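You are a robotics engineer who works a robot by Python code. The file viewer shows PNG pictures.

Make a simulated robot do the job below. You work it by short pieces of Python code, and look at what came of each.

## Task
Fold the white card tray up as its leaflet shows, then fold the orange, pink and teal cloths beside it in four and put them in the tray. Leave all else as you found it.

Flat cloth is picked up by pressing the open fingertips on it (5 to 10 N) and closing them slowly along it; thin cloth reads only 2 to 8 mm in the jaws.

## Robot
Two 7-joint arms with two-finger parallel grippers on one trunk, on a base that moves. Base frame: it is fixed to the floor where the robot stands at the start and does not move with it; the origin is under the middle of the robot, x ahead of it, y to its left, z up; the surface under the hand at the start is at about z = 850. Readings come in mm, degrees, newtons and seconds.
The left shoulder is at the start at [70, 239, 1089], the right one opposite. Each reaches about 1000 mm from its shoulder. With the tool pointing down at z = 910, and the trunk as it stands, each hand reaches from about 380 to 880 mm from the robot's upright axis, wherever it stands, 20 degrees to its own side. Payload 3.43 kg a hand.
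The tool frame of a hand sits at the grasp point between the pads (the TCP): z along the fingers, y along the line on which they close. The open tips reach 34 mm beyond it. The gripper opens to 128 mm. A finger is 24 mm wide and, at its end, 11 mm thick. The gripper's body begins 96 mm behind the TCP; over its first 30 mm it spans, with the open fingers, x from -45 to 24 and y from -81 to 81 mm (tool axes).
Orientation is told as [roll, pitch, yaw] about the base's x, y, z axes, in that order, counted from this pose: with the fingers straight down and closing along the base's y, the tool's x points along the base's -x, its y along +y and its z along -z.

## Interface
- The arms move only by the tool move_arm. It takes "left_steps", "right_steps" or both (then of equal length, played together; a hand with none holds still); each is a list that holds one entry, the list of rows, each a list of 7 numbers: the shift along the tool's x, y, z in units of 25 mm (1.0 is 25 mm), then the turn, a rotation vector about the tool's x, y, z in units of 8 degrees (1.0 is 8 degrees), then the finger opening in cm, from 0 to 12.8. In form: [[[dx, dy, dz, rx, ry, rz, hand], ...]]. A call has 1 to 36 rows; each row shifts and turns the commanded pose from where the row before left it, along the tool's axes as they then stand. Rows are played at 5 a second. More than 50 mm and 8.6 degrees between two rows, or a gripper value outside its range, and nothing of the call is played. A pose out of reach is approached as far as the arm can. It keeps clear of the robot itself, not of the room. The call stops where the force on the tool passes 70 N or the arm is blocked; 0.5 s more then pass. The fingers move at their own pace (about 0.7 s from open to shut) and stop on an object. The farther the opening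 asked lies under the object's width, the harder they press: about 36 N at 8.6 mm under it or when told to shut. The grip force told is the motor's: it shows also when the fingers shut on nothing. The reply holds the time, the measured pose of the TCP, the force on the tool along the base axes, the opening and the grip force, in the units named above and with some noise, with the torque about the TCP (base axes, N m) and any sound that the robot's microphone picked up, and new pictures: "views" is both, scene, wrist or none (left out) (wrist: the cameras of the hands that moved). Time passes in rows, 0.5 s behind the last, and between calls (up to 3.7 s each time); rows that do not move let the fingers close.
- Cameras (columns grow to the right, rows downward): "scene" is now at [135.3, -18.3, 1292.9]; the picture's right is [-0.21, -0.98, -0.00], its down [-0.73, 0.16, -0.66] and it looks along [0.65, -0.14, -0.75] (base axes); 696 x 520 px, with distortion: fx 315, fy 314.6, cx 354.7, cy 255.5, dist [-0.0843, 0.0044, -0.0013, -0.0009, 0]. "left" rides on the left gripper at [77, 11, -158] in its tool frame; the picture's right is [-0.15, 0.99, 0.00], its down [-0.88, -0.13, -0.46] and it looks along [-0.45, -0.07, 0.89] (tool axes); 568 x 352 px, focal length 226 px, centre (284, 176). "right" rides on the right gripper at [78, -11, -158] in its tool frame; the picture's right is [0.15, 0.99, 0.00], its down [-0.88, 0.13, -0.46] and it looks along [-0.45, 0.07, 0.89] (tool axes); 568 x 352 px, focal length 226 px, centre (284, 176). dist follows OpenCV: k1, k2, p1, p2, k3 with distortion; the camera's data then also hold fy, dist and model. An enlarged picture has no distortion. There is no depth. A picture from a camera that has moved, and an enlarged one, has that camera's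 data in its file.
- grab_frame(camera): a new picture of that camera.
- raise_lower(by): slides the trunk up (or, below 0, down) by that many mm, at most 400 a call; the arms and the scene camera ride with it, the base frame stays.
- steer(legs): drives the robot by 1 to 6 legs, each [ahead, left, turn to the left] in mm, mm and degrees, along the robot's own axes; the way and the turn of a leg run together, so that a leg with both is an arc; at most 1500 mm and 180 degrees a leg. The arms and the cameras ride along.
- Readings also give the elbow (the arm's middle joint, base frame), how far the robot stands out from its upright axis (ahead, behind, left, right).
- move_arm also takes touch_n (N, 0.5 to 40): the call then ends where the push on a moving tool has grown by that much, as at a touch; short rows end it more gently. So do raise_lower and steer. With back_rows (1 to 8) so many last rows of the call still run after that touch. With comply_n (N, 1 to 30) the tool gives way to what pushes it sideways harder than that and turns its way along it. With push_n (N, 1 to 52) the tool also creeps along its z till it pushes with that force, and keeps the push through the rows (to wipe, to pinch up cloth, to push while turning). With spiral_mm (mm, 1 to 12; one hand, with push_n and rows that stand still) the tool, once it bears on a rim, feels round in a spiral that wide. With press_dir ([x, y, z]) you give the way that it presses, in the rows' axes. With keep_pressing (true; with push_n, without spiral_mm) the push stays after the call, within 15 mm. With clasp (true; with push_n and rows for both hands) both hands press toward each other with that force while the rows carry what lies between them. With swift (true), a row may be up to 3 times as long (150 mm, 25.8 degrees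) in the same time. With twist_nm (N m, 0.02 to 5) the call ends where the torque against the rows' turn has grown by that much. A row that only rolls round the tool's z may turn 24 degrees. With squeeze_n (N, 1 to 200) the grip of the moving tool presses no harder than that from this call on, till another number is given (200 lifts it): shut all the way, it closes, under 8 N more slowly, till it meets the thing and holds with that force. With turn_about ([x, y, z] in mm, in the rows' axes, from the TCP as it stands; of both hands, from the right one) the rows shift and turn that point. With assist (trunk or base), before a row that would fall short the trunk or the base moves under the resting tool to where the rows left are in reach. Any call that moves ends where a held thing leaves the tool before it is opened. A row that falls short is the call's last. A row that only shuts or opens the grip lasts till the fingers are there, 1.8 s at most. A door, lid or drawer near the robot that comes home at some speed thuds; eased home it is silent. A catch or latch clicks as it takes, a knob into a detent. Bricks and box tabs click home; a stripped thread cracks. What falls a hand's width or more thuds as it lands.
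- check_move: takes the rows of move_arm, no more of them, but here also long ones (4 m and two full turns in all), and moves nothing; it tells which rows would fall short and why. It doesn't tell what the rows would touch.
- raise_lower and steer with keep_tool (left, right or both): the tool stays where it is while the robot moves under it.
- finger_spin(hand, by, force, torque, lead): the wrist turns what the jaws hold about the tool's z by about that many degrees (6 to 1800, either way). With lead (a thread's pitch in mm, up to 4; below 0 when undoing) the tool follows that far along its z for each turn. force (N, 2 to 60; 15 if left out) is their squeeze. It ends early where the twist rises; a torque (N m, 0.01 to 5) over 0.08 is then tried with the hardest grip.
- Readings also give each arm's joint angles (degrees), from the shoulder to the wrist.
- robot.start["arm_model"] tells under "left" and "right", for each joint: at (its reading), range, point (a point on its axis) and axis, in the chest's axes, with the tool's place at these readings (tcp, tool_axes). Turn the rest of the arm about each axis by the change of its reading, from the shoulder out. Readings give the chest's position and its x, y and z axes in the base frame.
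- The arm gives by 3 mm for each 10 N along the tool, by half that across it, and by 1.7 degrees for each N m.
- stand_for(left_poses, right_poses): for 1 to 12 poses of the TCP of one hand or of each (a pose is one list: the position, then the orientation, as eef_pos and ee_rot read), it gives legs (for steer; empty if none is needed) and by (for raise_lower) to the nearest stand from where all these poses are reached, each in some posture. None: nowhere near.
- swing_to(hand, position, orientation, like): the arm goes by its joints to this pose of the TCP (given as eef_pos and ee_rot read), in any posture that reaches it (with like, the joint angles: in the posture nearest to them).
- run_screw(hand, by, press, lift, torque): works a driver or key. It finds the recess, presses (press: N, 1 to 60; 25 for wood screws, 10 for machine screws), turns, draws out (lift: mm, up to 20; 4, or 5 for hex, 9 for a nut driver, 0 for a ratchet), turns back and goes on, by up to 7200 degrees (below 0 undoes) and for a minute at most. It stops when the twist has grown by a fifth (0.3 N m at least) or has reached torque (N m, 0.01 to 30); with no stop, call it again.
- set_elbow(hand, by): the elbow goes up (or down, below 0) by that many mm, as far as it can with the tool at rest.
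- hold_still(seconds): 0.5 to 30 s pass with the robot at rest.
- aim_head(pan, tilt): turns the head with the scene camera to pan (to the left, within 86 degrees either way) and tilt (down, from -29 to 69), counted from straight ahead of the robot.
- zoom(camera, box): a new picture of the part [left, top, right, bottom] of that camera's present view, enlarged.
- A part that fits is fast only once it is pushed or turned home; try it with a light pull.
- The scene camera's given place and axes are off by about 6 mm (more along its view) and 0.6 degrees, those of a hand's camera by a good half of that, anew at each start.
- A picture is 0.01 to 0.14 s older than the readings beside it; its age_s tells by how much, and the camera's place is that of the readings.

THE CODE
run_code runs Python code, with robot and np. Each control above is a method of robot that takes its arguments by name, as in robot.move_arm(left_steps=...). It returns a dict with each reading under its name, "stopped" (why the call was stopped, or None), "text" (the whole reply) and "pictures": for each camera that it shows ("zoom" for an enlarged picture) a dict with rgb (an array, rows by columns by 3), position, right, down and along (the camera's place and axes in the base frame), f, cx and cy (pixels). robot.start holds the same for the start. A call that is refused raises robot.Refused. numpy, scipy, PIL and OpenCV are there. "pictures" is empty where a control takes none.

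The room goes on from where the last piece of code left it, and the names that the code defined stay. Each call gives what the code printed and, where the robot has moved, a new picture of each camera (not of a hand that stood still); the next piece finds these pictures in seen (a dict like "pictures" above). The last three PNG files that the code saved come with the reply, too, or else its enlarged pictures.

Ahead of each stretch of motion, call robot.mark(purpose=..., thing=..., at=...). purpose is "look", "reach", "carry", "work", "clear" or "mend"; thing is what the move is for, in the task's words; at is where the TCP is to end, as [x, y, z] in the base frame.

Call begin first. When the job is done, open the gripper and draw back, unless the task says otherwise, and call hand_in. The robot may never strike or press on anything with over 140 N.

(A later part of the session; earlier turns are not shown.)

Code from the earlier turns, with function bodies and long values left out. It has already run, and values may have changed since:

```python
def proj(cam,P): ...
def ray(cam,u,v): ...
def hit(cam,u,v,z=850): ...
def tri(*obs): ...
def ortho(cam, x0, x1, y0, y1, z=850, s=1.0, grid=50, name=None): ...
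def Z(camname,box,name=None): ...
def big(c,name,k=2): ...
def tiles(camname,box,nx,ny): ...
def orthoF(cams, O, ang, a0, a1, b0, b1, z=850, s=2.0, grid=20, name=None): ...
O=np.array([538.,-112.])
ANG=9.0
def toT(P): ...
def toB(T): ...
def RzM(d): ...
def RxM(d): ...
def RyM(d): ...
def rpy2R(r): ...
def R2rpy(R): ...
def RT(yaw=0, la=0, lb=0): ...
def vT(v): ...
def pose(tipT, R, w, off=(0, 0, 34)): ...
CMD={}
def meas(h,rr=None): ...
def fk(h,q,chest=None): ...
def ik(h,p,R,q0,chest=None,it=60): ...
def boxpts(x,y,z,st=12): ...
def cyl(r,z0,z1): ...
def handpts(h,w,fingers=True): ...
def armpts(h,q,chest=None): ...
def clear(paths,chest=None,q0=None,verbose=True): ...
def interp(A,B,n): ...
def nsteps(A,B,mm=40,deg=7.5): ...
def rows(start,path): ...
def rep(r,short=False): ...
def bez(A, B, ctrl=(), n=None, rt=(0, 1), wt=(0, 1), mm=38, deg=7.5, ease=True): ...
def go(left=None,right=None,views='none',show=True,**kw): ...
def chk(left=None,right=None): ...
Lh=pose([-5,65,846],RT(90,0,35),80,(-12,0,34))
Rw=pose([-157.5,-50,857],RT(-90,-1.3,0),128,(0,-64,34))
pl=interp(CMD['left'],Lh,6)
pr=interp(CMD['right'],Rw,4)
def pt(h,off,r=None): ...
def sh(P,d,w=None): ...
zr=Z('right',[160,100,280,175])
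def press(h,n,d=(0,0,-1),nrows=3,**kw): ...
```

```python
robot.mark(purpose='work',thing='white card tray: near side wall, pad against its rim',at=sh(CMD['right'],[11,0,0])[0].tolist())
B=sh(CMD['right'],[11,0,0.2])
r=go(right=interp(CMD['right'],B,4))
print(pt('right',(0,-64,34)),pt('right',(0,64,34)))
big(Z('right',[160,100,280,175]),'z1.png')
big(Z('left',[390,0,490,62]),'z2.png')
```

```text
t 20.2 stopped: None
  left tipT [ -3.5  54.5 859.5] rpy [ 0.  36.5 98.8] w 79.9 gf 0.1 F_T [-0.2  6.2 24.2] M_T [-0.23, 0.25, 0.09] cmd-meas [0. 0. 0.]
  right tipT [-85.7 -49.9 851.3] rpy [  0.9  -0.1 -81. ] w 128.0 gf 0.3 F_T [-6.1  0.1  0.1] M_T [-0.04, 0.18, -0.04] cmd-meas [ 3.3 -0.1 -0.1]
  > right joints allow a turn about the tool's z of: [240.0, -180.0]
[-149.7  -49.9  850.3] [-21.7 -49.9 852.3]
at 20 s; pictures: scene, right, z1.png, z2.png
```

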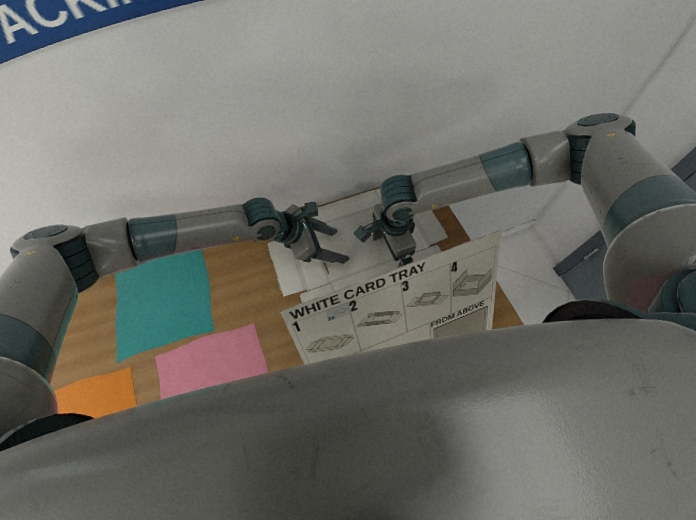

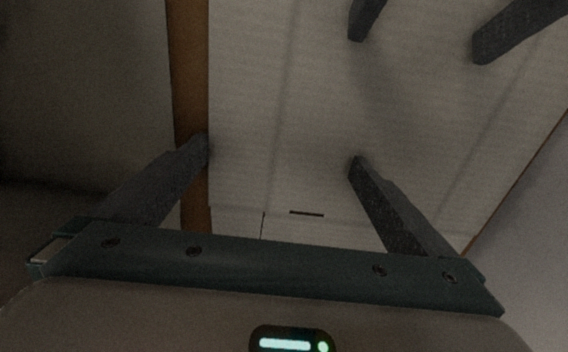

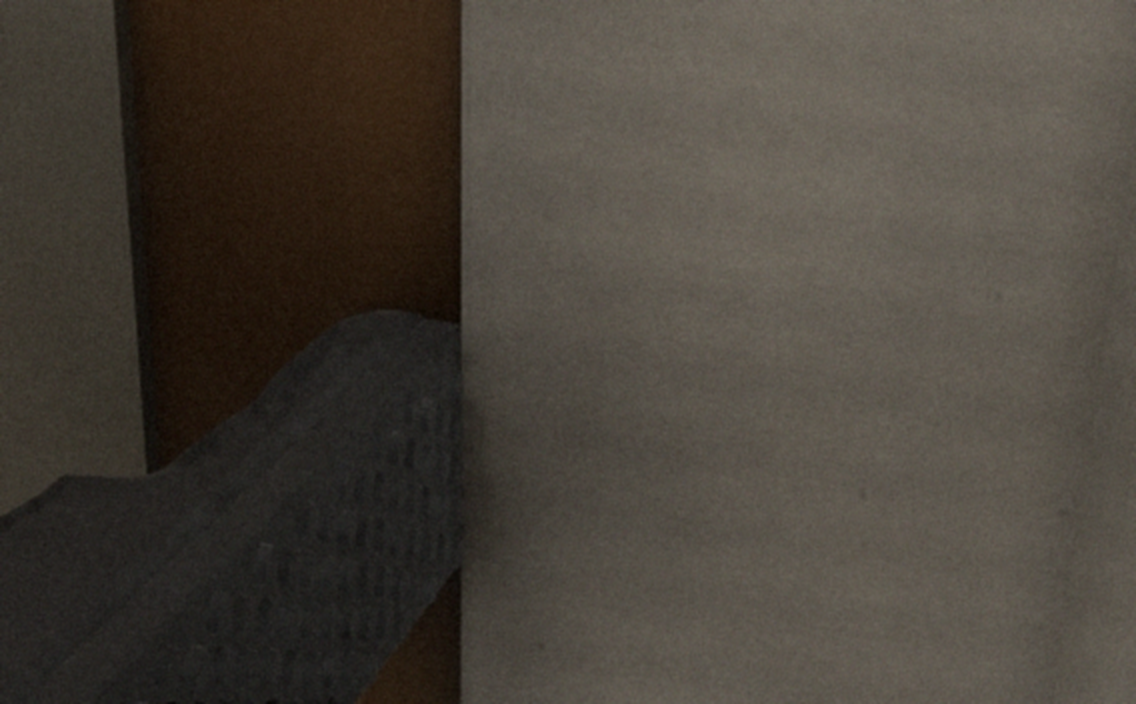

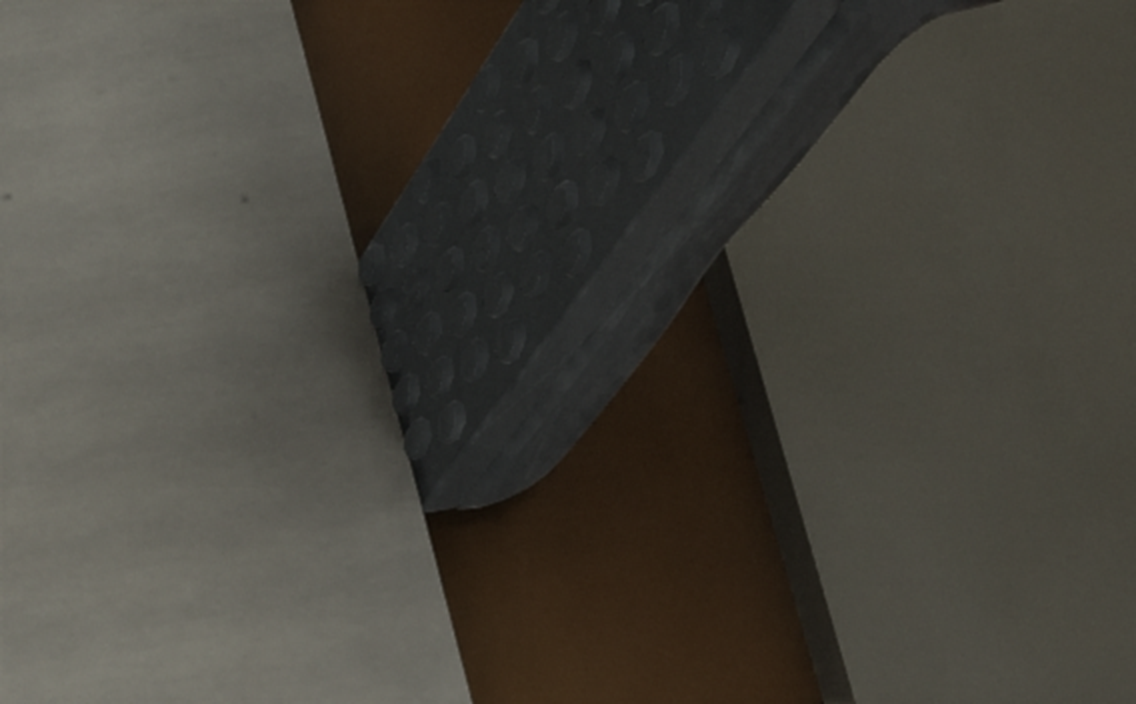

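```python
A0=CMD['right']
def arcd(th,L=59.,sgn=1): return np.array([sgn*L*(1-np.cos(np.radians(th))),0,L*np.sin(np.radians(th))])
path=[sh(A0,arcd(t)) for t in (2,6,12,19,26,33,40,47,55)]
path+=[sh(A0,[arcd(t)[0]-1.5,0,50]) for t in (63,72)]
robot.mark(purpose='work',thing='white card tray: fold the near side wall up',at=path[-1][0].tolist())
r=go(right=path)
print(pt('right',(0,-64,34)))
big(robot.grab_frame(camera='left')['pictures']['left'],'z1.png')
```

```text
t 22.8 stopped: None
  left tipT [ -3.2  54.5 859.5] rpy [ 0.  36.5 98.9] w 79.9 gf 0.0 F_T [-0.1  3.1 20.2] M_T [-0.16, 0.19, 0.12] cmd-meas [-0.3  0.   0. ]
  right tipT [-43.6 -49.6 901.9] rpy [  1.2  -0.1 -81. ] w 128.0 gf 0.0 F_T [-0.1  0.3 -0.2] M_T [-0.04, -0.02, 0.01] cmd-meas [ 0.6 -0.3 -0.7]
  > right joints allow a turn about the tool's z of: [230.0, -170.0]
[-107.6  -49.6  900.6]
at 23 s; pictures: scene, right, z1.png
```

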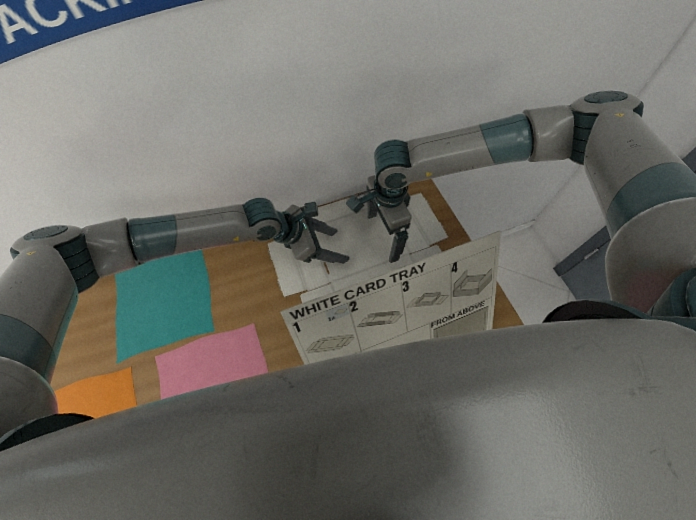

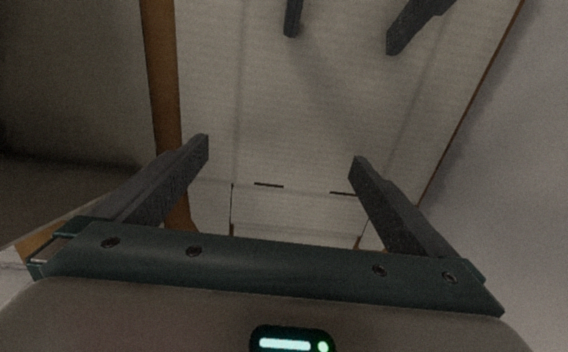

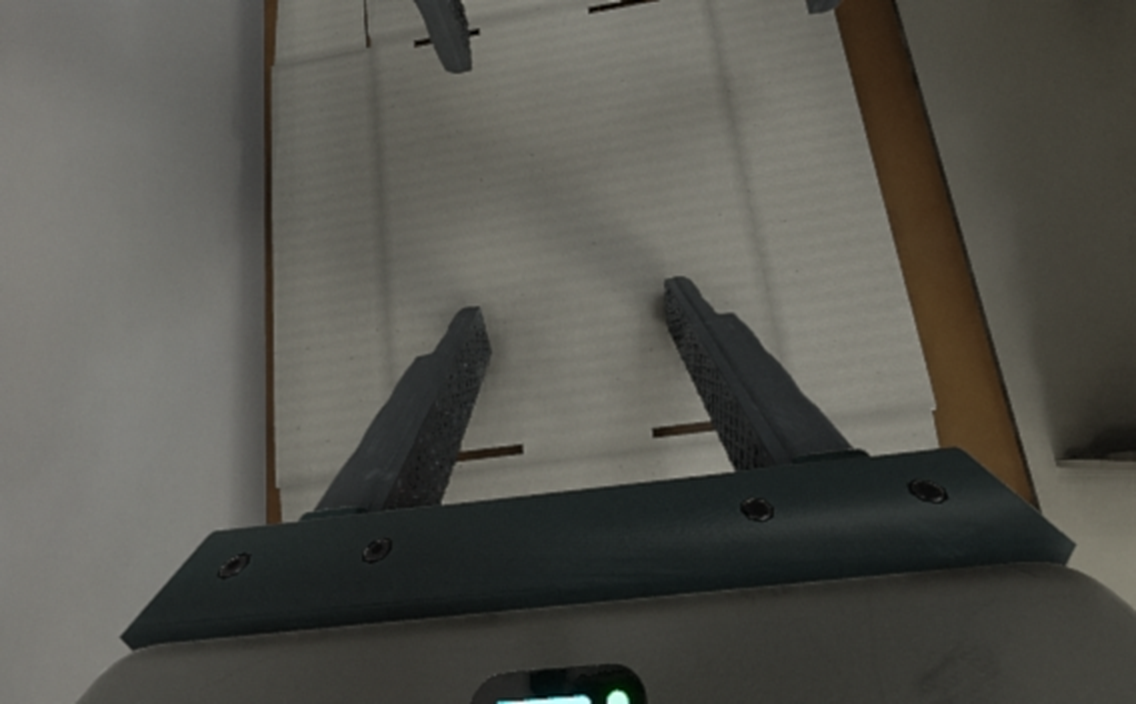

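```python
TL=tiles('left',[100,0,568,260],3,2)
orthoF(TL,O,ANG,-200,170,-150,170,z=852,s=3,name='o1.png')
TR=tiles('right',[100,0,568,260],3,2)
orthoF(TR,O,ANG,-200,170,-250,130,z=852,s=3,name='o2.png')
big(Z('right',[170,160,270,240]),'z1.png')
```

```text
at 23 s; pictures: o1.png, o2.png, z1.png
```

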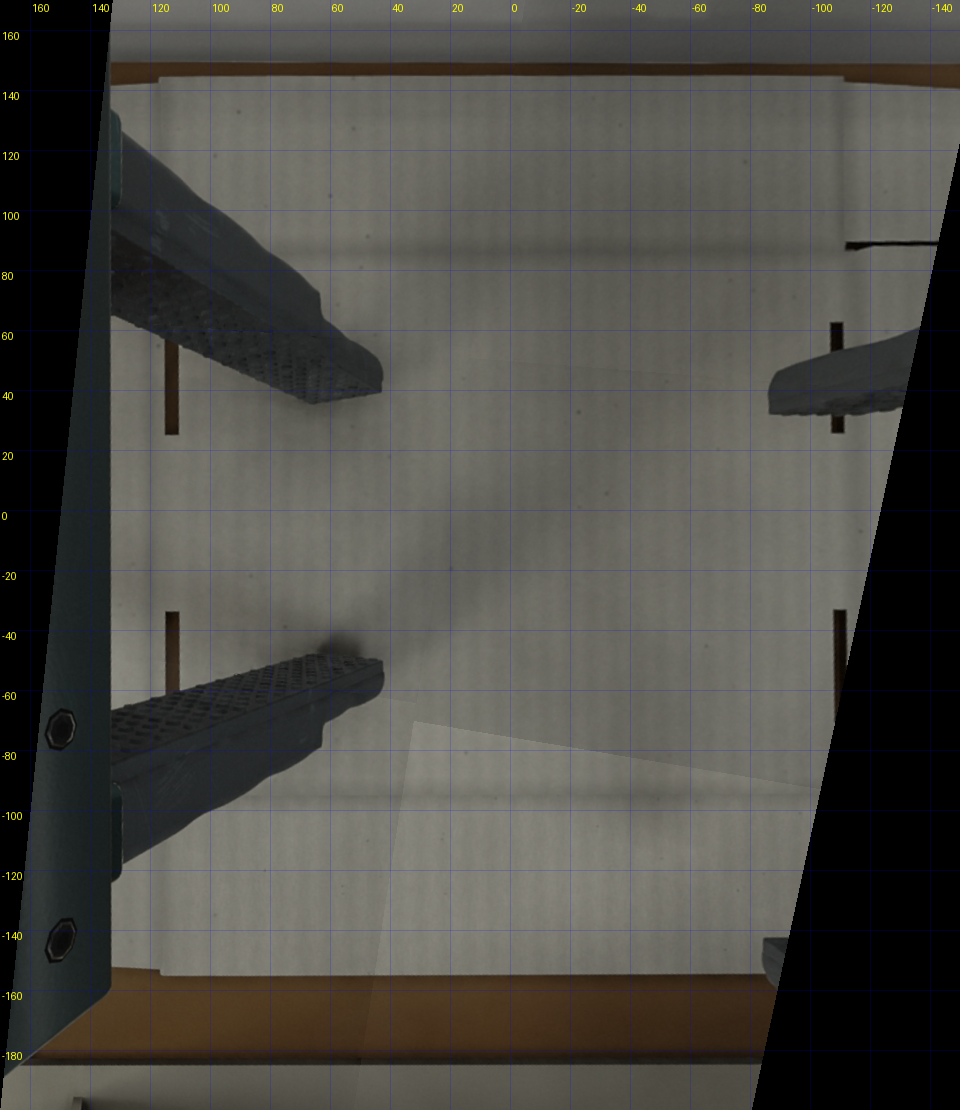

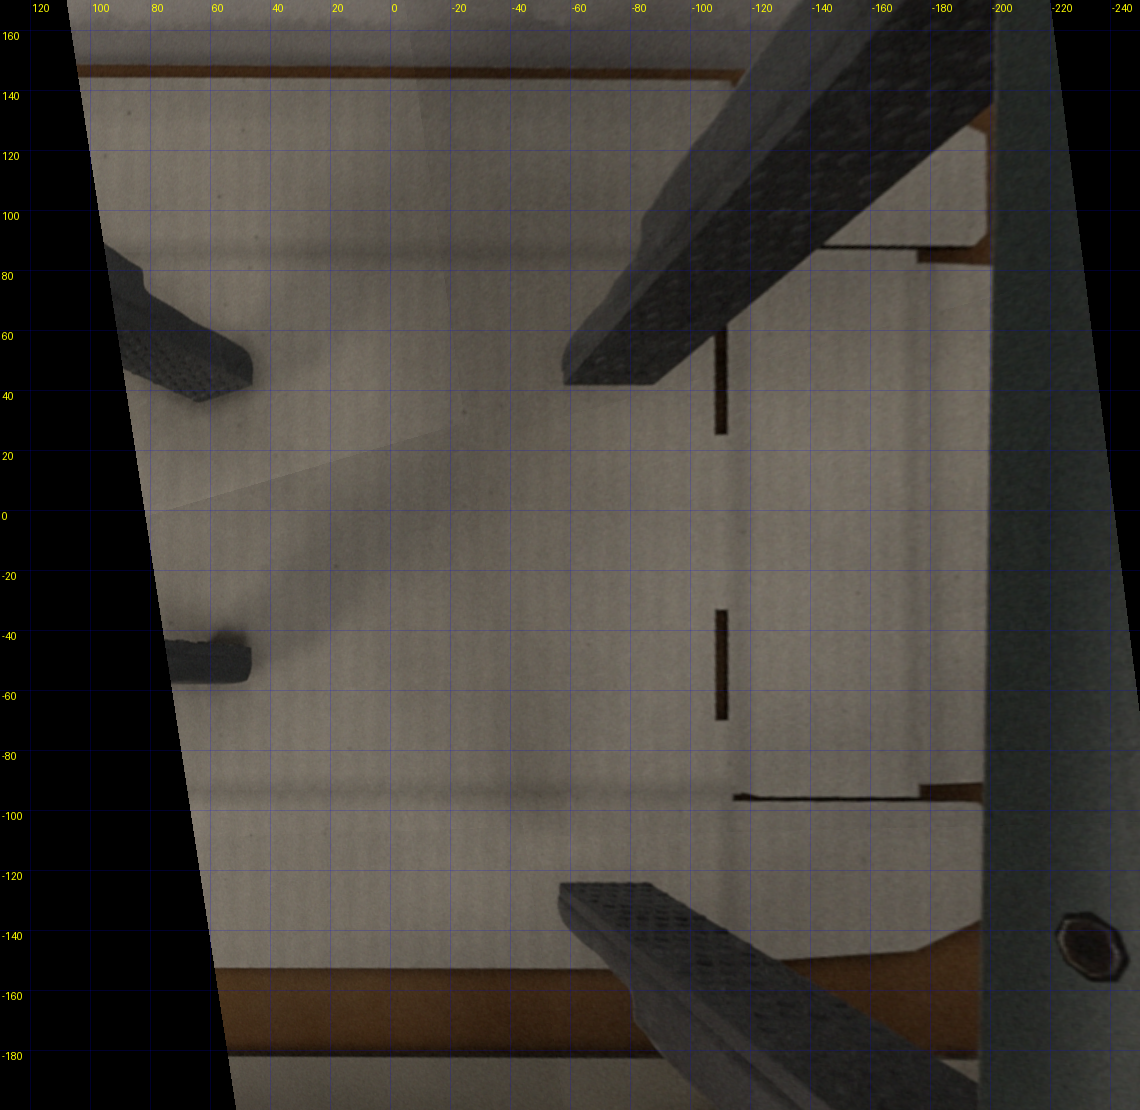

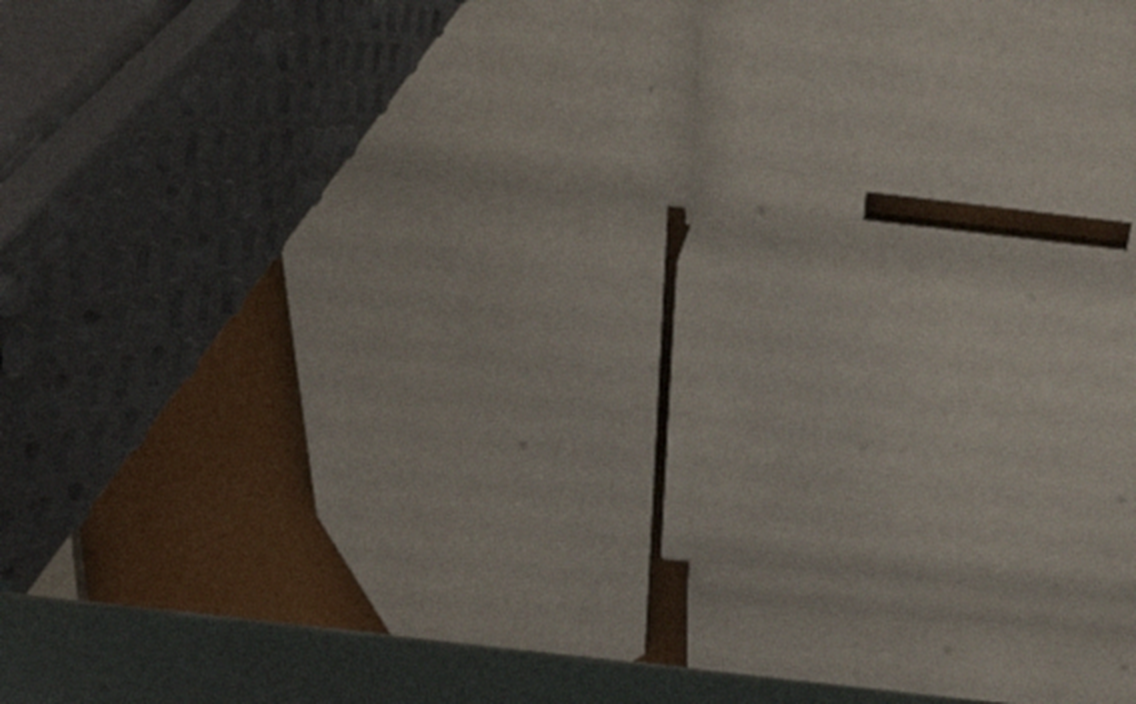

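```python
Rw=pose([-154,-35,853],RT(-90,-1.3,0),128,(0,-64,34))
robot.mark(purpose='mend',thing='white card tray: near side wall rim, after the pad slipped',at=Rw[0].tolist())
pr=bez(CMD['right'],Rw,[(-92,-38,925)],n=6)
clear({'right':pr})
r=go(right=pr); print(pt('right',(0,-64,34)),pt('right',(0,64,34)))
r=go(right=interp(CMD['right'],sh(CMD['right'],[0,0,-7]),7),touch_n=3); print(pt('right',(0,-64,34)),pt('right',(0,64,34)))
big(Z('right',[160,100,280,175]),'z1.png')
```

```text
{'left ik': (0, 0), 'left hand-leaf': (113, 0), 'left arm-leaf': (145, 0), 'left wall': (75, 0), 'left table': (2, 0), 'right ik': (0, 5), 'right hand-leaf': (7, 5), 'right arm-leaf': (38, 5), 'right wall': (125, 0), 'right table': (3, 5), 'hands': (20, 1)}
right q [  63.4   36.8 -105.6  112.3 -124.6   70.7  -14.4] elbow T [-202.4 -330.1 1251. ]
t 24.5 stopped: None
  left tipT [ -3.2  54.5 859.5] rpy [ 0.  36.5 98.9] w 79.9 gf 0.1 F_T [ 0.1  3.  20.3] M_T [-0.15, 0.16, 0.16] cmd-meas [-0.3  0.   0. ]
  right tipT [-90.1 -34.6 854.6] rpy [  1.3  -0.1 -80.9] w 128.0 gf 0.1 F_T [-0.3  0.2  0.5] M_T [-0.05, -0.03, 0.0] cmd-meas [ 0.1 -0.5 -0.2]
  > right joints allow a turn about the tool's z of: [240.0, -180.0]
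[-154.1  -34.7  853.2] [-26.2 -34.4 856.1]
t 26.1 stopped: stopped in row 6 (right hand): the force on the tool changed by as much as was asked; the commanded pose now lies on the row's line, as far along as the tool got
  left tipT [ -3.2  54.5 859.5] rpy [ 0.  36.5 98.9] w 79.9 gf 0.0 F_T [-0.1  3.1 20.4] M_T [-0.16, 0.12, 0.17] cmd-meas [-0.3  0.   0. ]
  right tipT [-89.8 -34.2 851.1] rpy [  1.1  -0.1 -80.9] w 128.0 gf 0.0 F_T [-1.   0.1  1.3] M_T [-0.03, 0.07, 0.0] cmd-meas [0. 0. 0.]
  > right joints allow a turn about the tool's z of: [240.0, -180.0]
  > stopped in row 6 (right hand): the force on the tool changed by as much as was asked; the commanded pose now lies on the row's line, as far along as the tool got
[-153.8  -34.3  849.9] [-25.8 -34.1 852.3]
at 26 s; pictures: scene, right, z1.png
```

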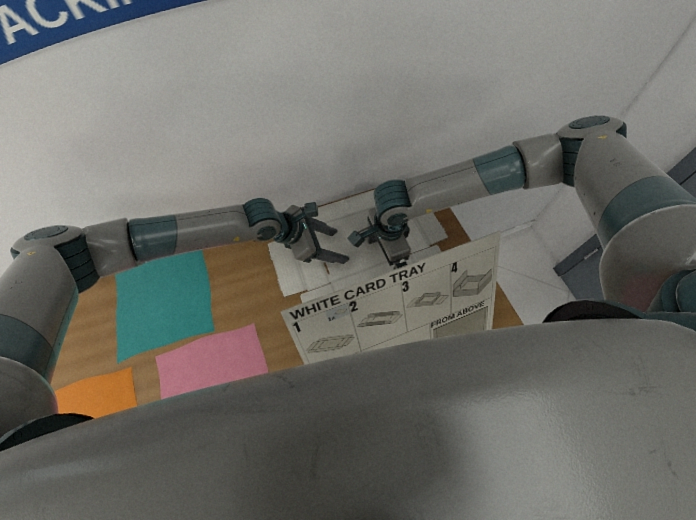

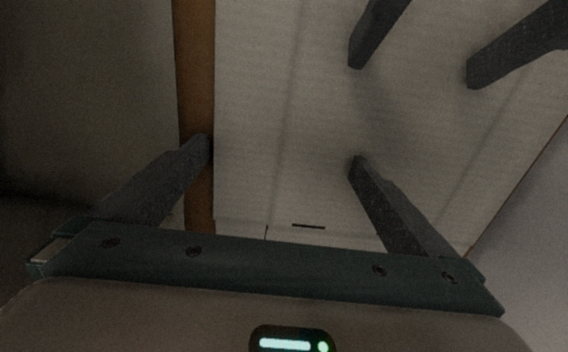

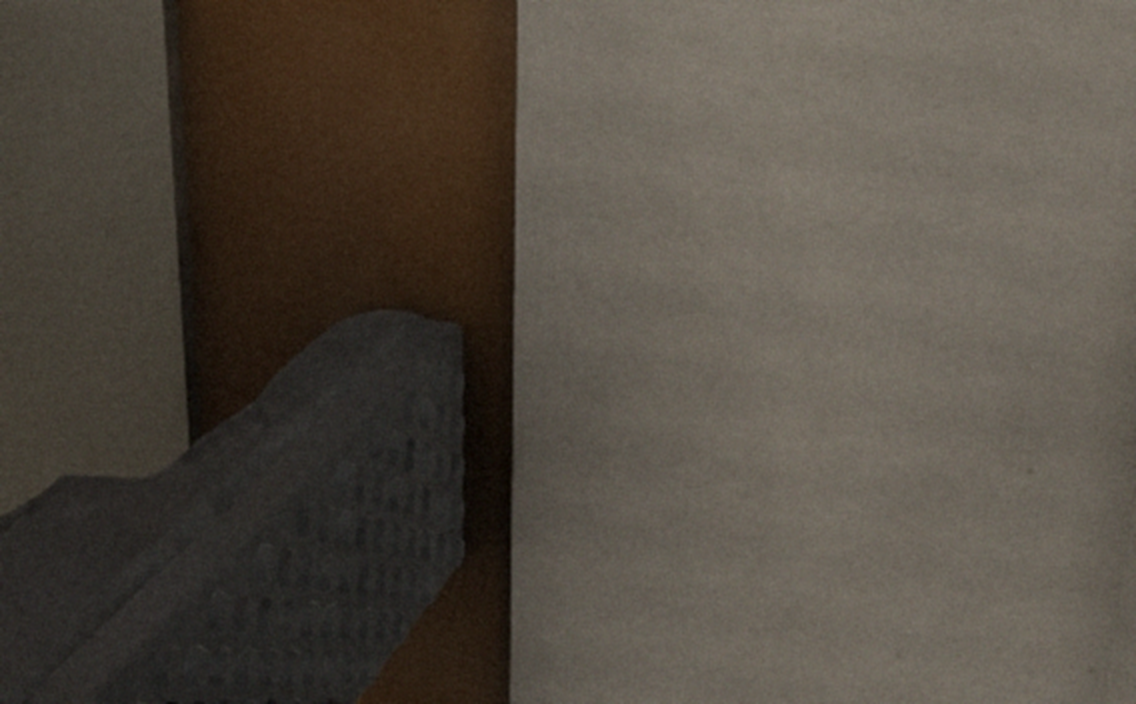

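```python
robot.mark(purpose='work',thing='white card tray: lift the near side wall by its rim',at=sh(CMD['right'],[10,0,5])[0].tolist())
B=sh(CMD['right'],[10,0,-0.6])
r=go(right=interp(CMD['right'],B,3)); print(pt('right',(0,-64,34)),pt('right',(0,64,34)))
big(Z('left',[400,0,500,62]),'z1.png')
A0=CMD['right']
r=go(right=[sh(A0,[0,0,1.5]),sh(A0,[0.1,0,3.5]),sh(A0,[0.3,0,5.5])]); print(pt('right',(0,-64,34)),pt('right',(0,64,34)))
big(Z('left',[400,0,500,62]),'z2.png')
big(Z('right',[160,100,280,175]),'z3.png')
```

```text
t 27.0 stopped: None
  left tipT [ -3.2  54.5 859.5] rpy [ 0.  36.5 98.9] w 79.9 gf 0.0 F_T [ 2.8  2.5 18.6] M_T [-0.19, 0.23, 0.16] cmd-meas [-0.3  0.   0. ]
  right tipT [-84.8 -34.6 851.1] rpy [  1.   -0.1 -80.9] w 128.0 gf 0.3 F_T [-8.8 -0.3  2.5] M_T [-0.03, 0.07, 0.04] cmd-meas [ 4.9  0.4 -0.6]
  > right joints allow a turn about the tool's z of: [240.0, -180.0]
[-148.8  -34.7  850. ] [-20.8 -34.5 852.2]
t 27.9 stopped: None
  left tipT [ -2.7  54.4 859.5] rpy [ 0.  36.5 99.1] w 79.9 gf 0.0 F_T [ 1.3  2.9 20. ] M_T [-0.13, 0.17, 0.21] cmd-meas [-0.7  0.1  0. ]
  right tipT [-83.7 -35.5 854.7] rpy [  0.9  -0.4 -81. ] w 128.0 gf 0.3 F_T [-7.  -1.3 -2.1] M_T [-0.04, 0.15, 0.1] cmd-meas [4.1 1.1 1.3]
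  > right joints allow a turn about the tool's z of: [240.0, -180.0]
[-147.7  -35.5  853.7] [-19.7 -35.5 855.7]
at 28 s; pictures: scene, right, z1.png, z2.png, z3.png
```

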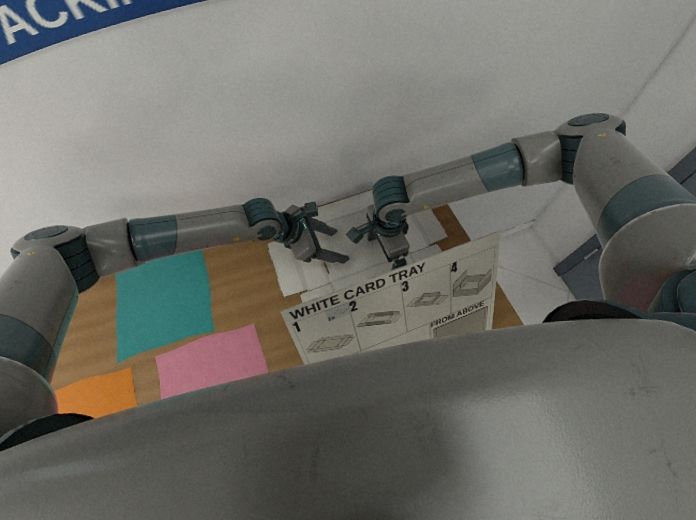

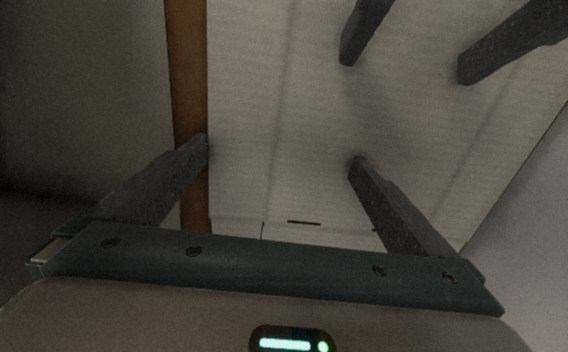

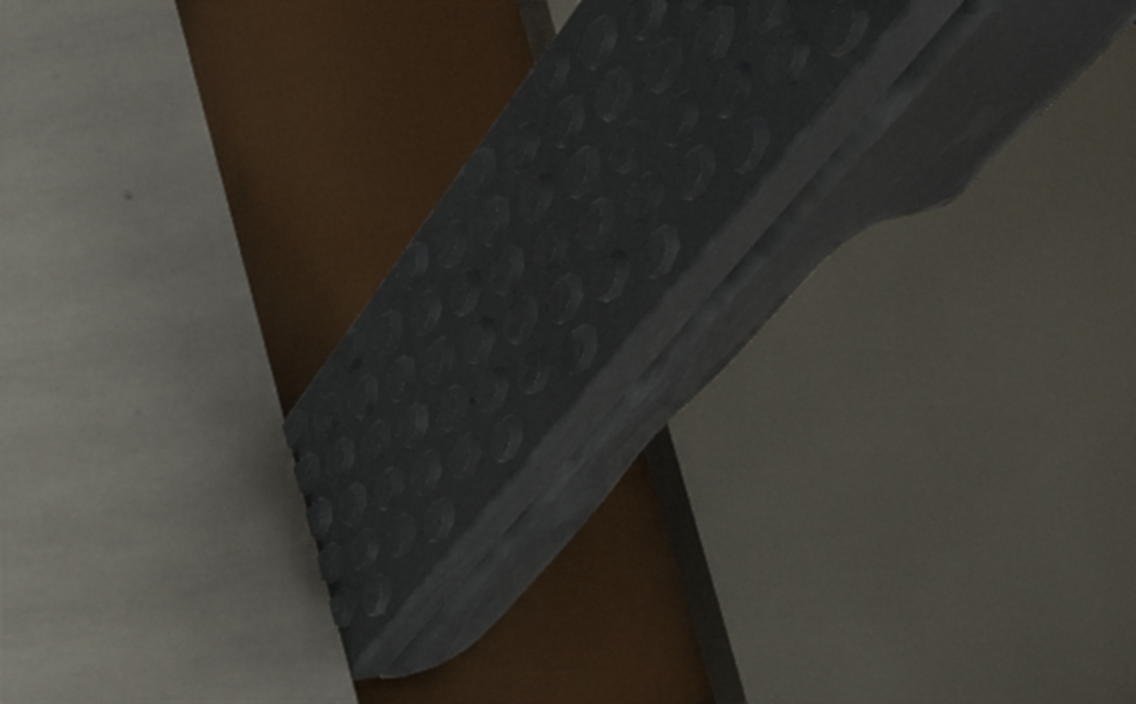

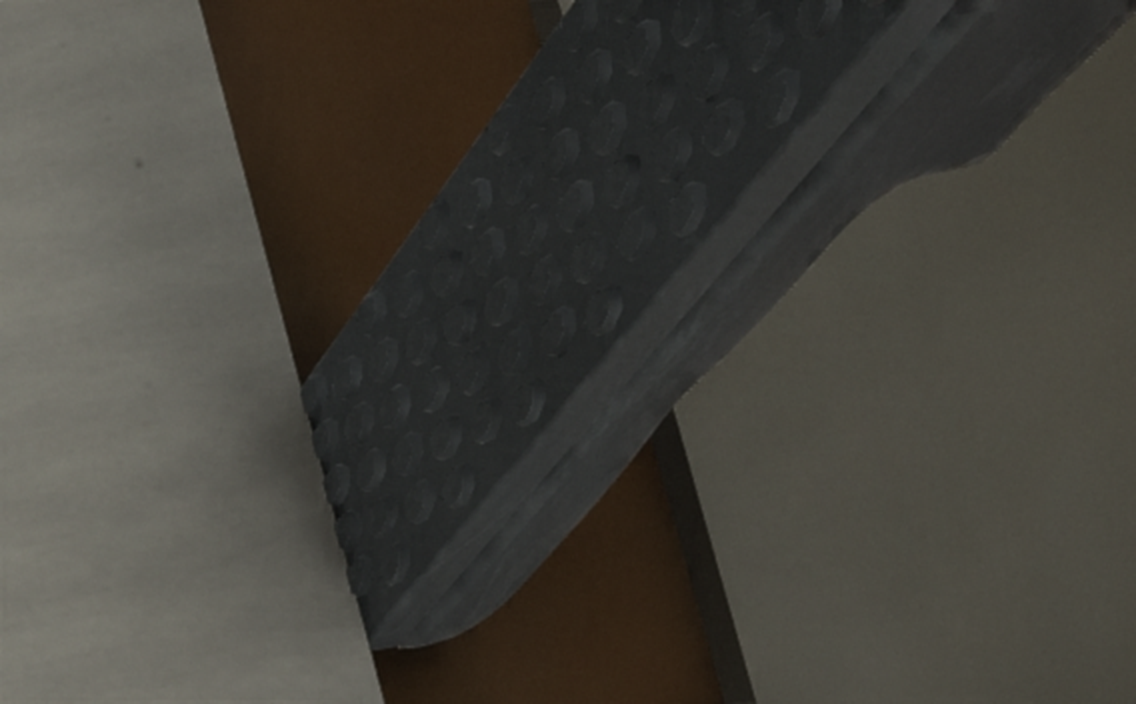

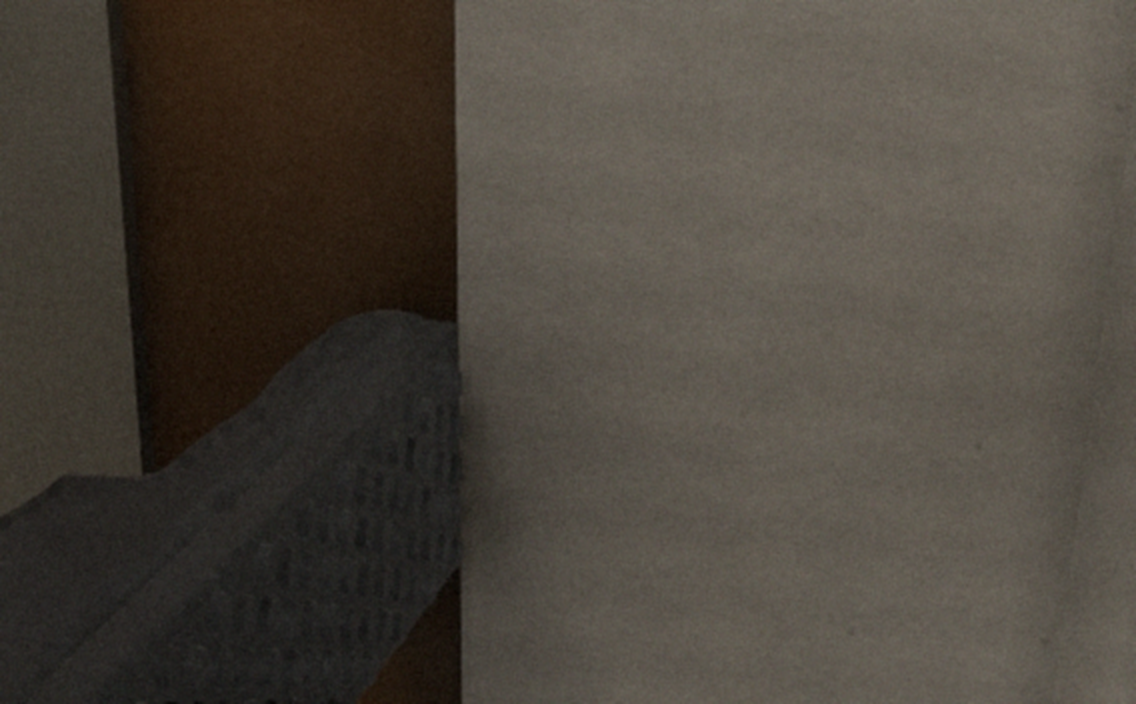

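```python
path=[sh(A0,arcd(t)+[f,0,0]) for t,f in ((6.5,1.0),(9,1.8),(12,2.3),(15,2.6))]
r=go(right=path); print(pt('right',(0,-64,34)),pt('right',(0,64,34)))
big(Z('left',[410,0,510,62]),'z2.png')
big(Z('right',[160,100,280,175]),'z3.png')
```

```text
t 29.5 stopped: None
  left tipT [ -2.   54.5 859.5] rpy [ 0.  36.6 99.2] w 79.9 gf 0.0 F_T [ 1.9  3.2 20.5] M_T [-0.18, 0.18, 0.29] cmd-meas [-1.4  0.   0. ]
  right tipT [-75.1 -34.8 866. ] rpy [  1.5  -0.3 -81.3] w 128.0 gf 0.1 F_T [-0.3  0.2 -0.3] M_T [-0.05, -0.04, 0.0] cmd-meas [ 0.1  0.5 -0.2]
  > right joints allow a turn about the tool's z of: [240.0, -180.0]
[-139.   -34.5  864.3] [-11.1 -35.2 867.7]
at 30 s; pictures: scene, right, z2.png, z3.png
```

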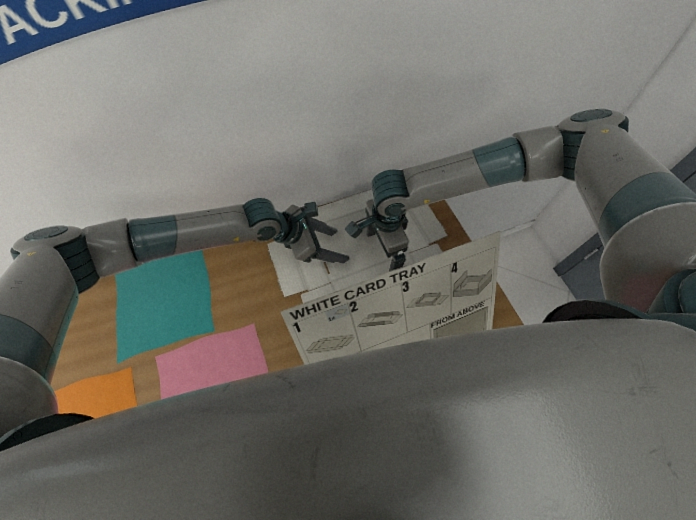

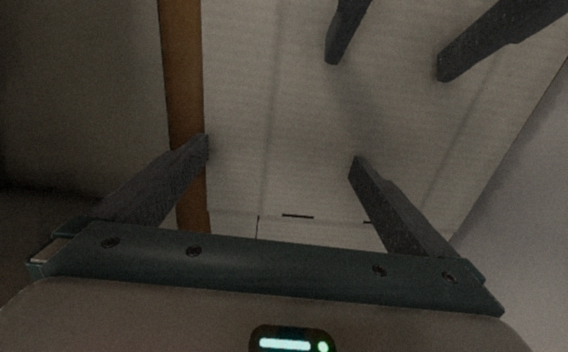

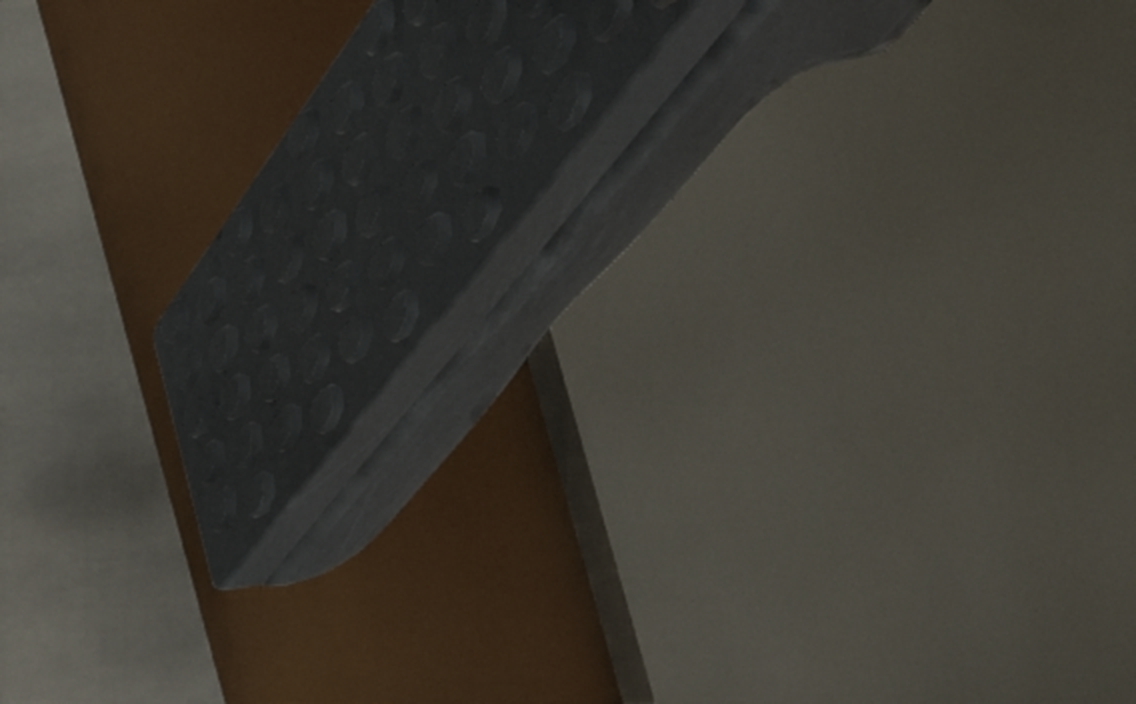

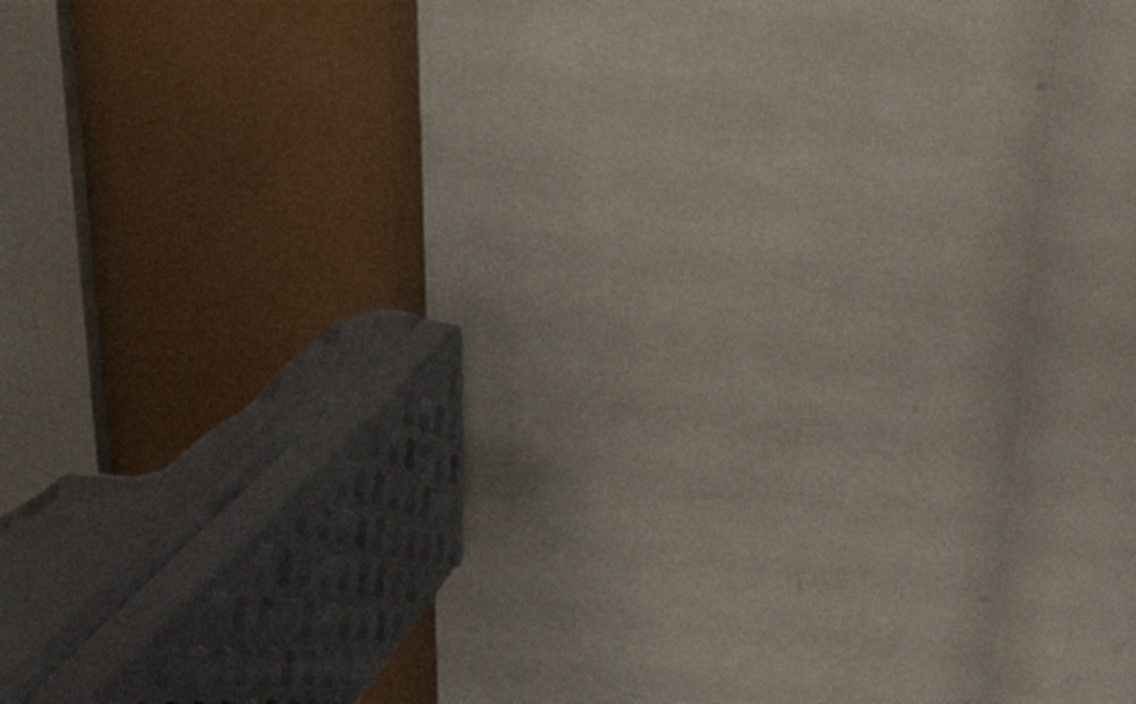

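```python
TL=tiles('left',[100,0,568,260],3,2)
orthoF(TL,O,ANG,-200,170,-150,170,z=852,s=3,name='o1.png')
TR=tiles('right',[100,0,568,260],3,2)
orthoF(TR,O,ANG,-200,170,-250,130,z=852,s=3,name='o2.png')
big(Z('left',[410,170,505,230]),'z1.png')
print(toT(TL[0]['position']),toT(TR[0]['position']))
```

```text
[ -13.7  106.6 1060.6] [ -90.4   43.5 1057.7]
at 30 s; pictures: o1.png, o2.png, z1.png
```

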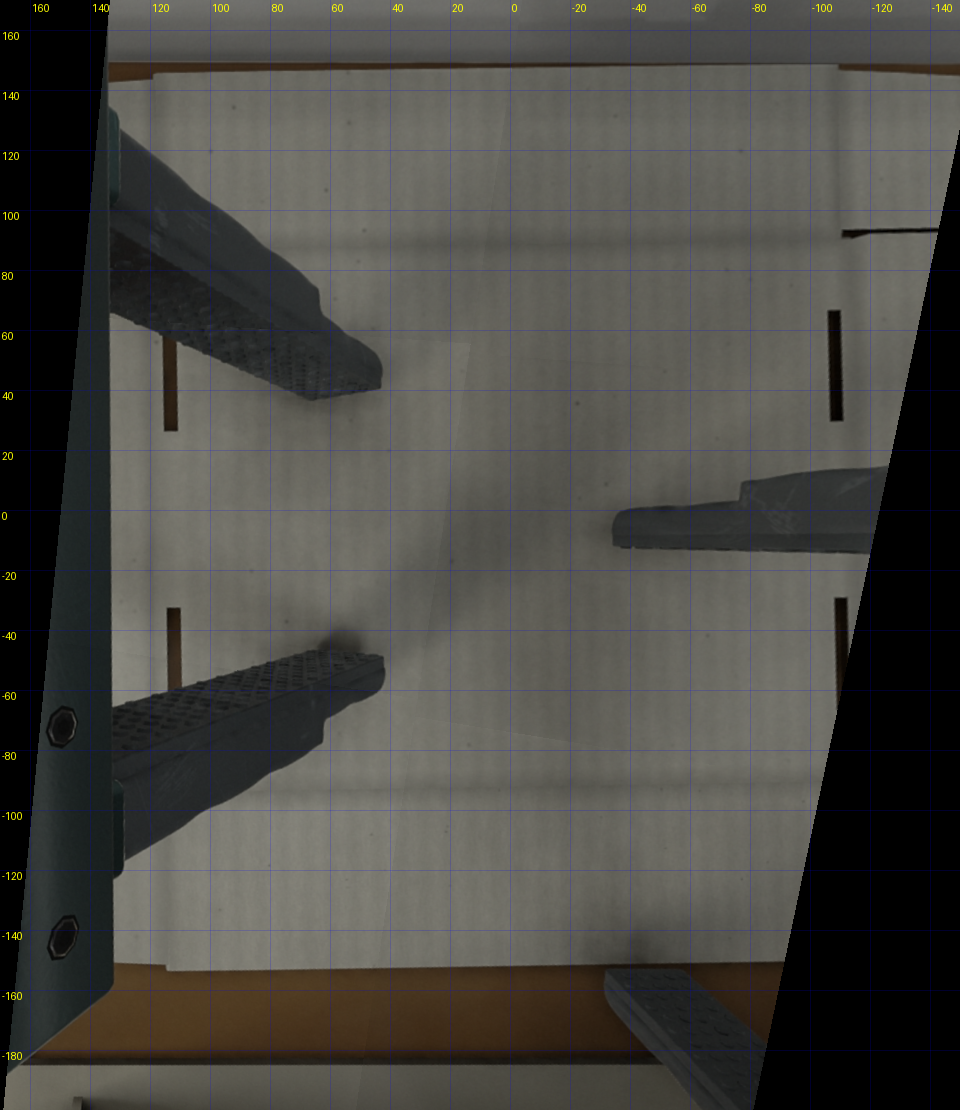

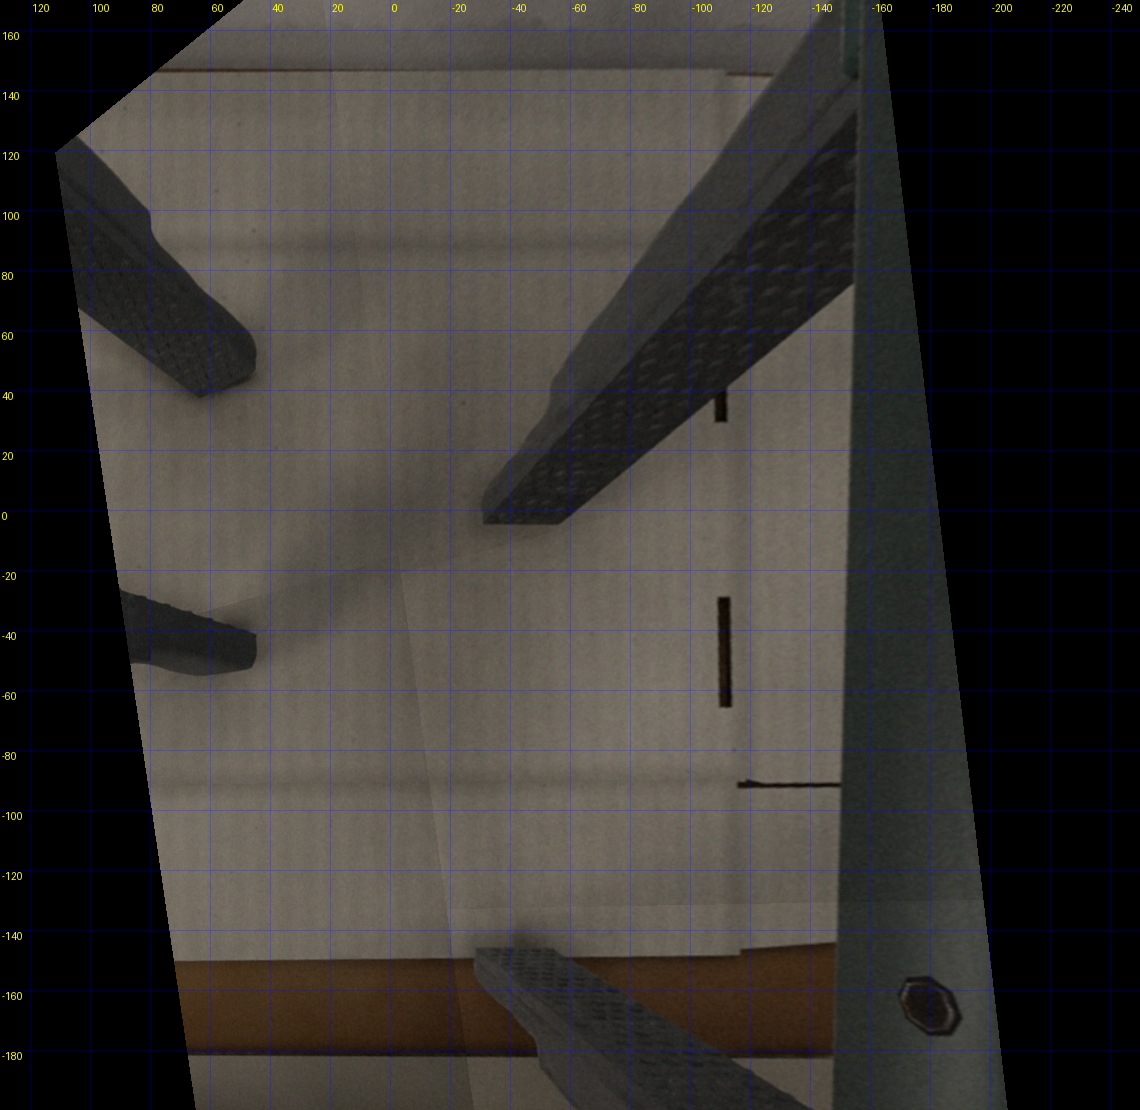

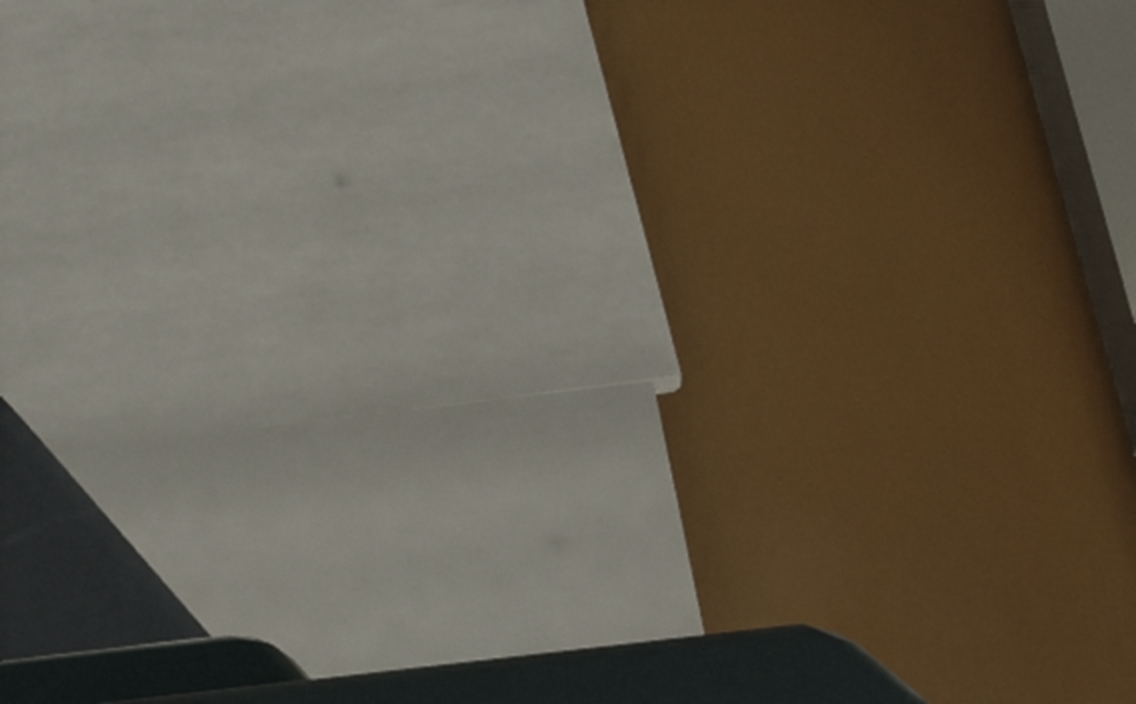

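```python
Rw=pose([-172,-312,885],RT(-90,-10,0),128,(0,-64,34))
pr=bez(CMD['right'],Rw,[(-80,-60,930),(-100,-250,945)],n=11)
clear({'right':pr})
Lend=(sh(meas('left'),[-12,-213,0])[0],RzM(-0.8)@meas('left')[1],80.)
CMD['left']=meas('left'); CMD['left']=(CMD['left'][0],CMD['left'][1],80.)
pl=bez(CMD['left'],Lend,[toT(sh(CMD['left'],[-14,-60,0])[0])],n=14)
clear({'left':pl,'right':[Rw]})
print(robot.check_move(right_steps=[rows(CMD['right'],pr)])['text'])
print(robot.check_move(left_steps=[rows(CMD['left'],pl)])['text'])
```

```text
{'left ik': (0, 0), 'left hand-leaf': (113, 0), 'left arm-leaf': (145, 0), 'left wall': (75, 0), 'left table': (2, 0), 'right ik': (0, 10), 'right hand-leaf': (8, 6), 'right arm-leaf': (51, 5), 'right wall': (149, 0), 'right table': (18, 0), 'hands': (25, 0)}
right q [  68.8   70.9 -108.   111.3 -121.2   50.6  -46. ] elbow T [-391.  -465.4 1350.7]
{'left ik': (0, 13), 'left hand-leaf': (102, 9), 'left arm-leaf': (102, 13), 'left wall': (75, 0), 'left table': (2, 0), 'right ik': (0, 13), 'right hand-leaf': (19, 0), 'right arm-leaf': (81, 0), 'right wall': (188, 0), 'right table': (33, 0), 'hands': (101, 13)}
left q [  57.3   -2.1  -97.6   68.6 -114.9   37.2   -7. ] elbow T [ -62.1  318.2 1186.4]
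right q [  69.3   70.8 -108.6  111.3 -121.2   50.4  -45.8] elbow T [-390.2 -465.4 1351.6]
every row is in reach
left hand would fall short: row 11, 12, 13, 14 (row 11: the arm would meet the other arm; short by 10.0 mm and 0.0 degrees; the last pose is in reach with the trunk moved by -350.0 mm; with assist the robot looks for a place from which the rows are in reach)
at 30 s; pictures: scene
```

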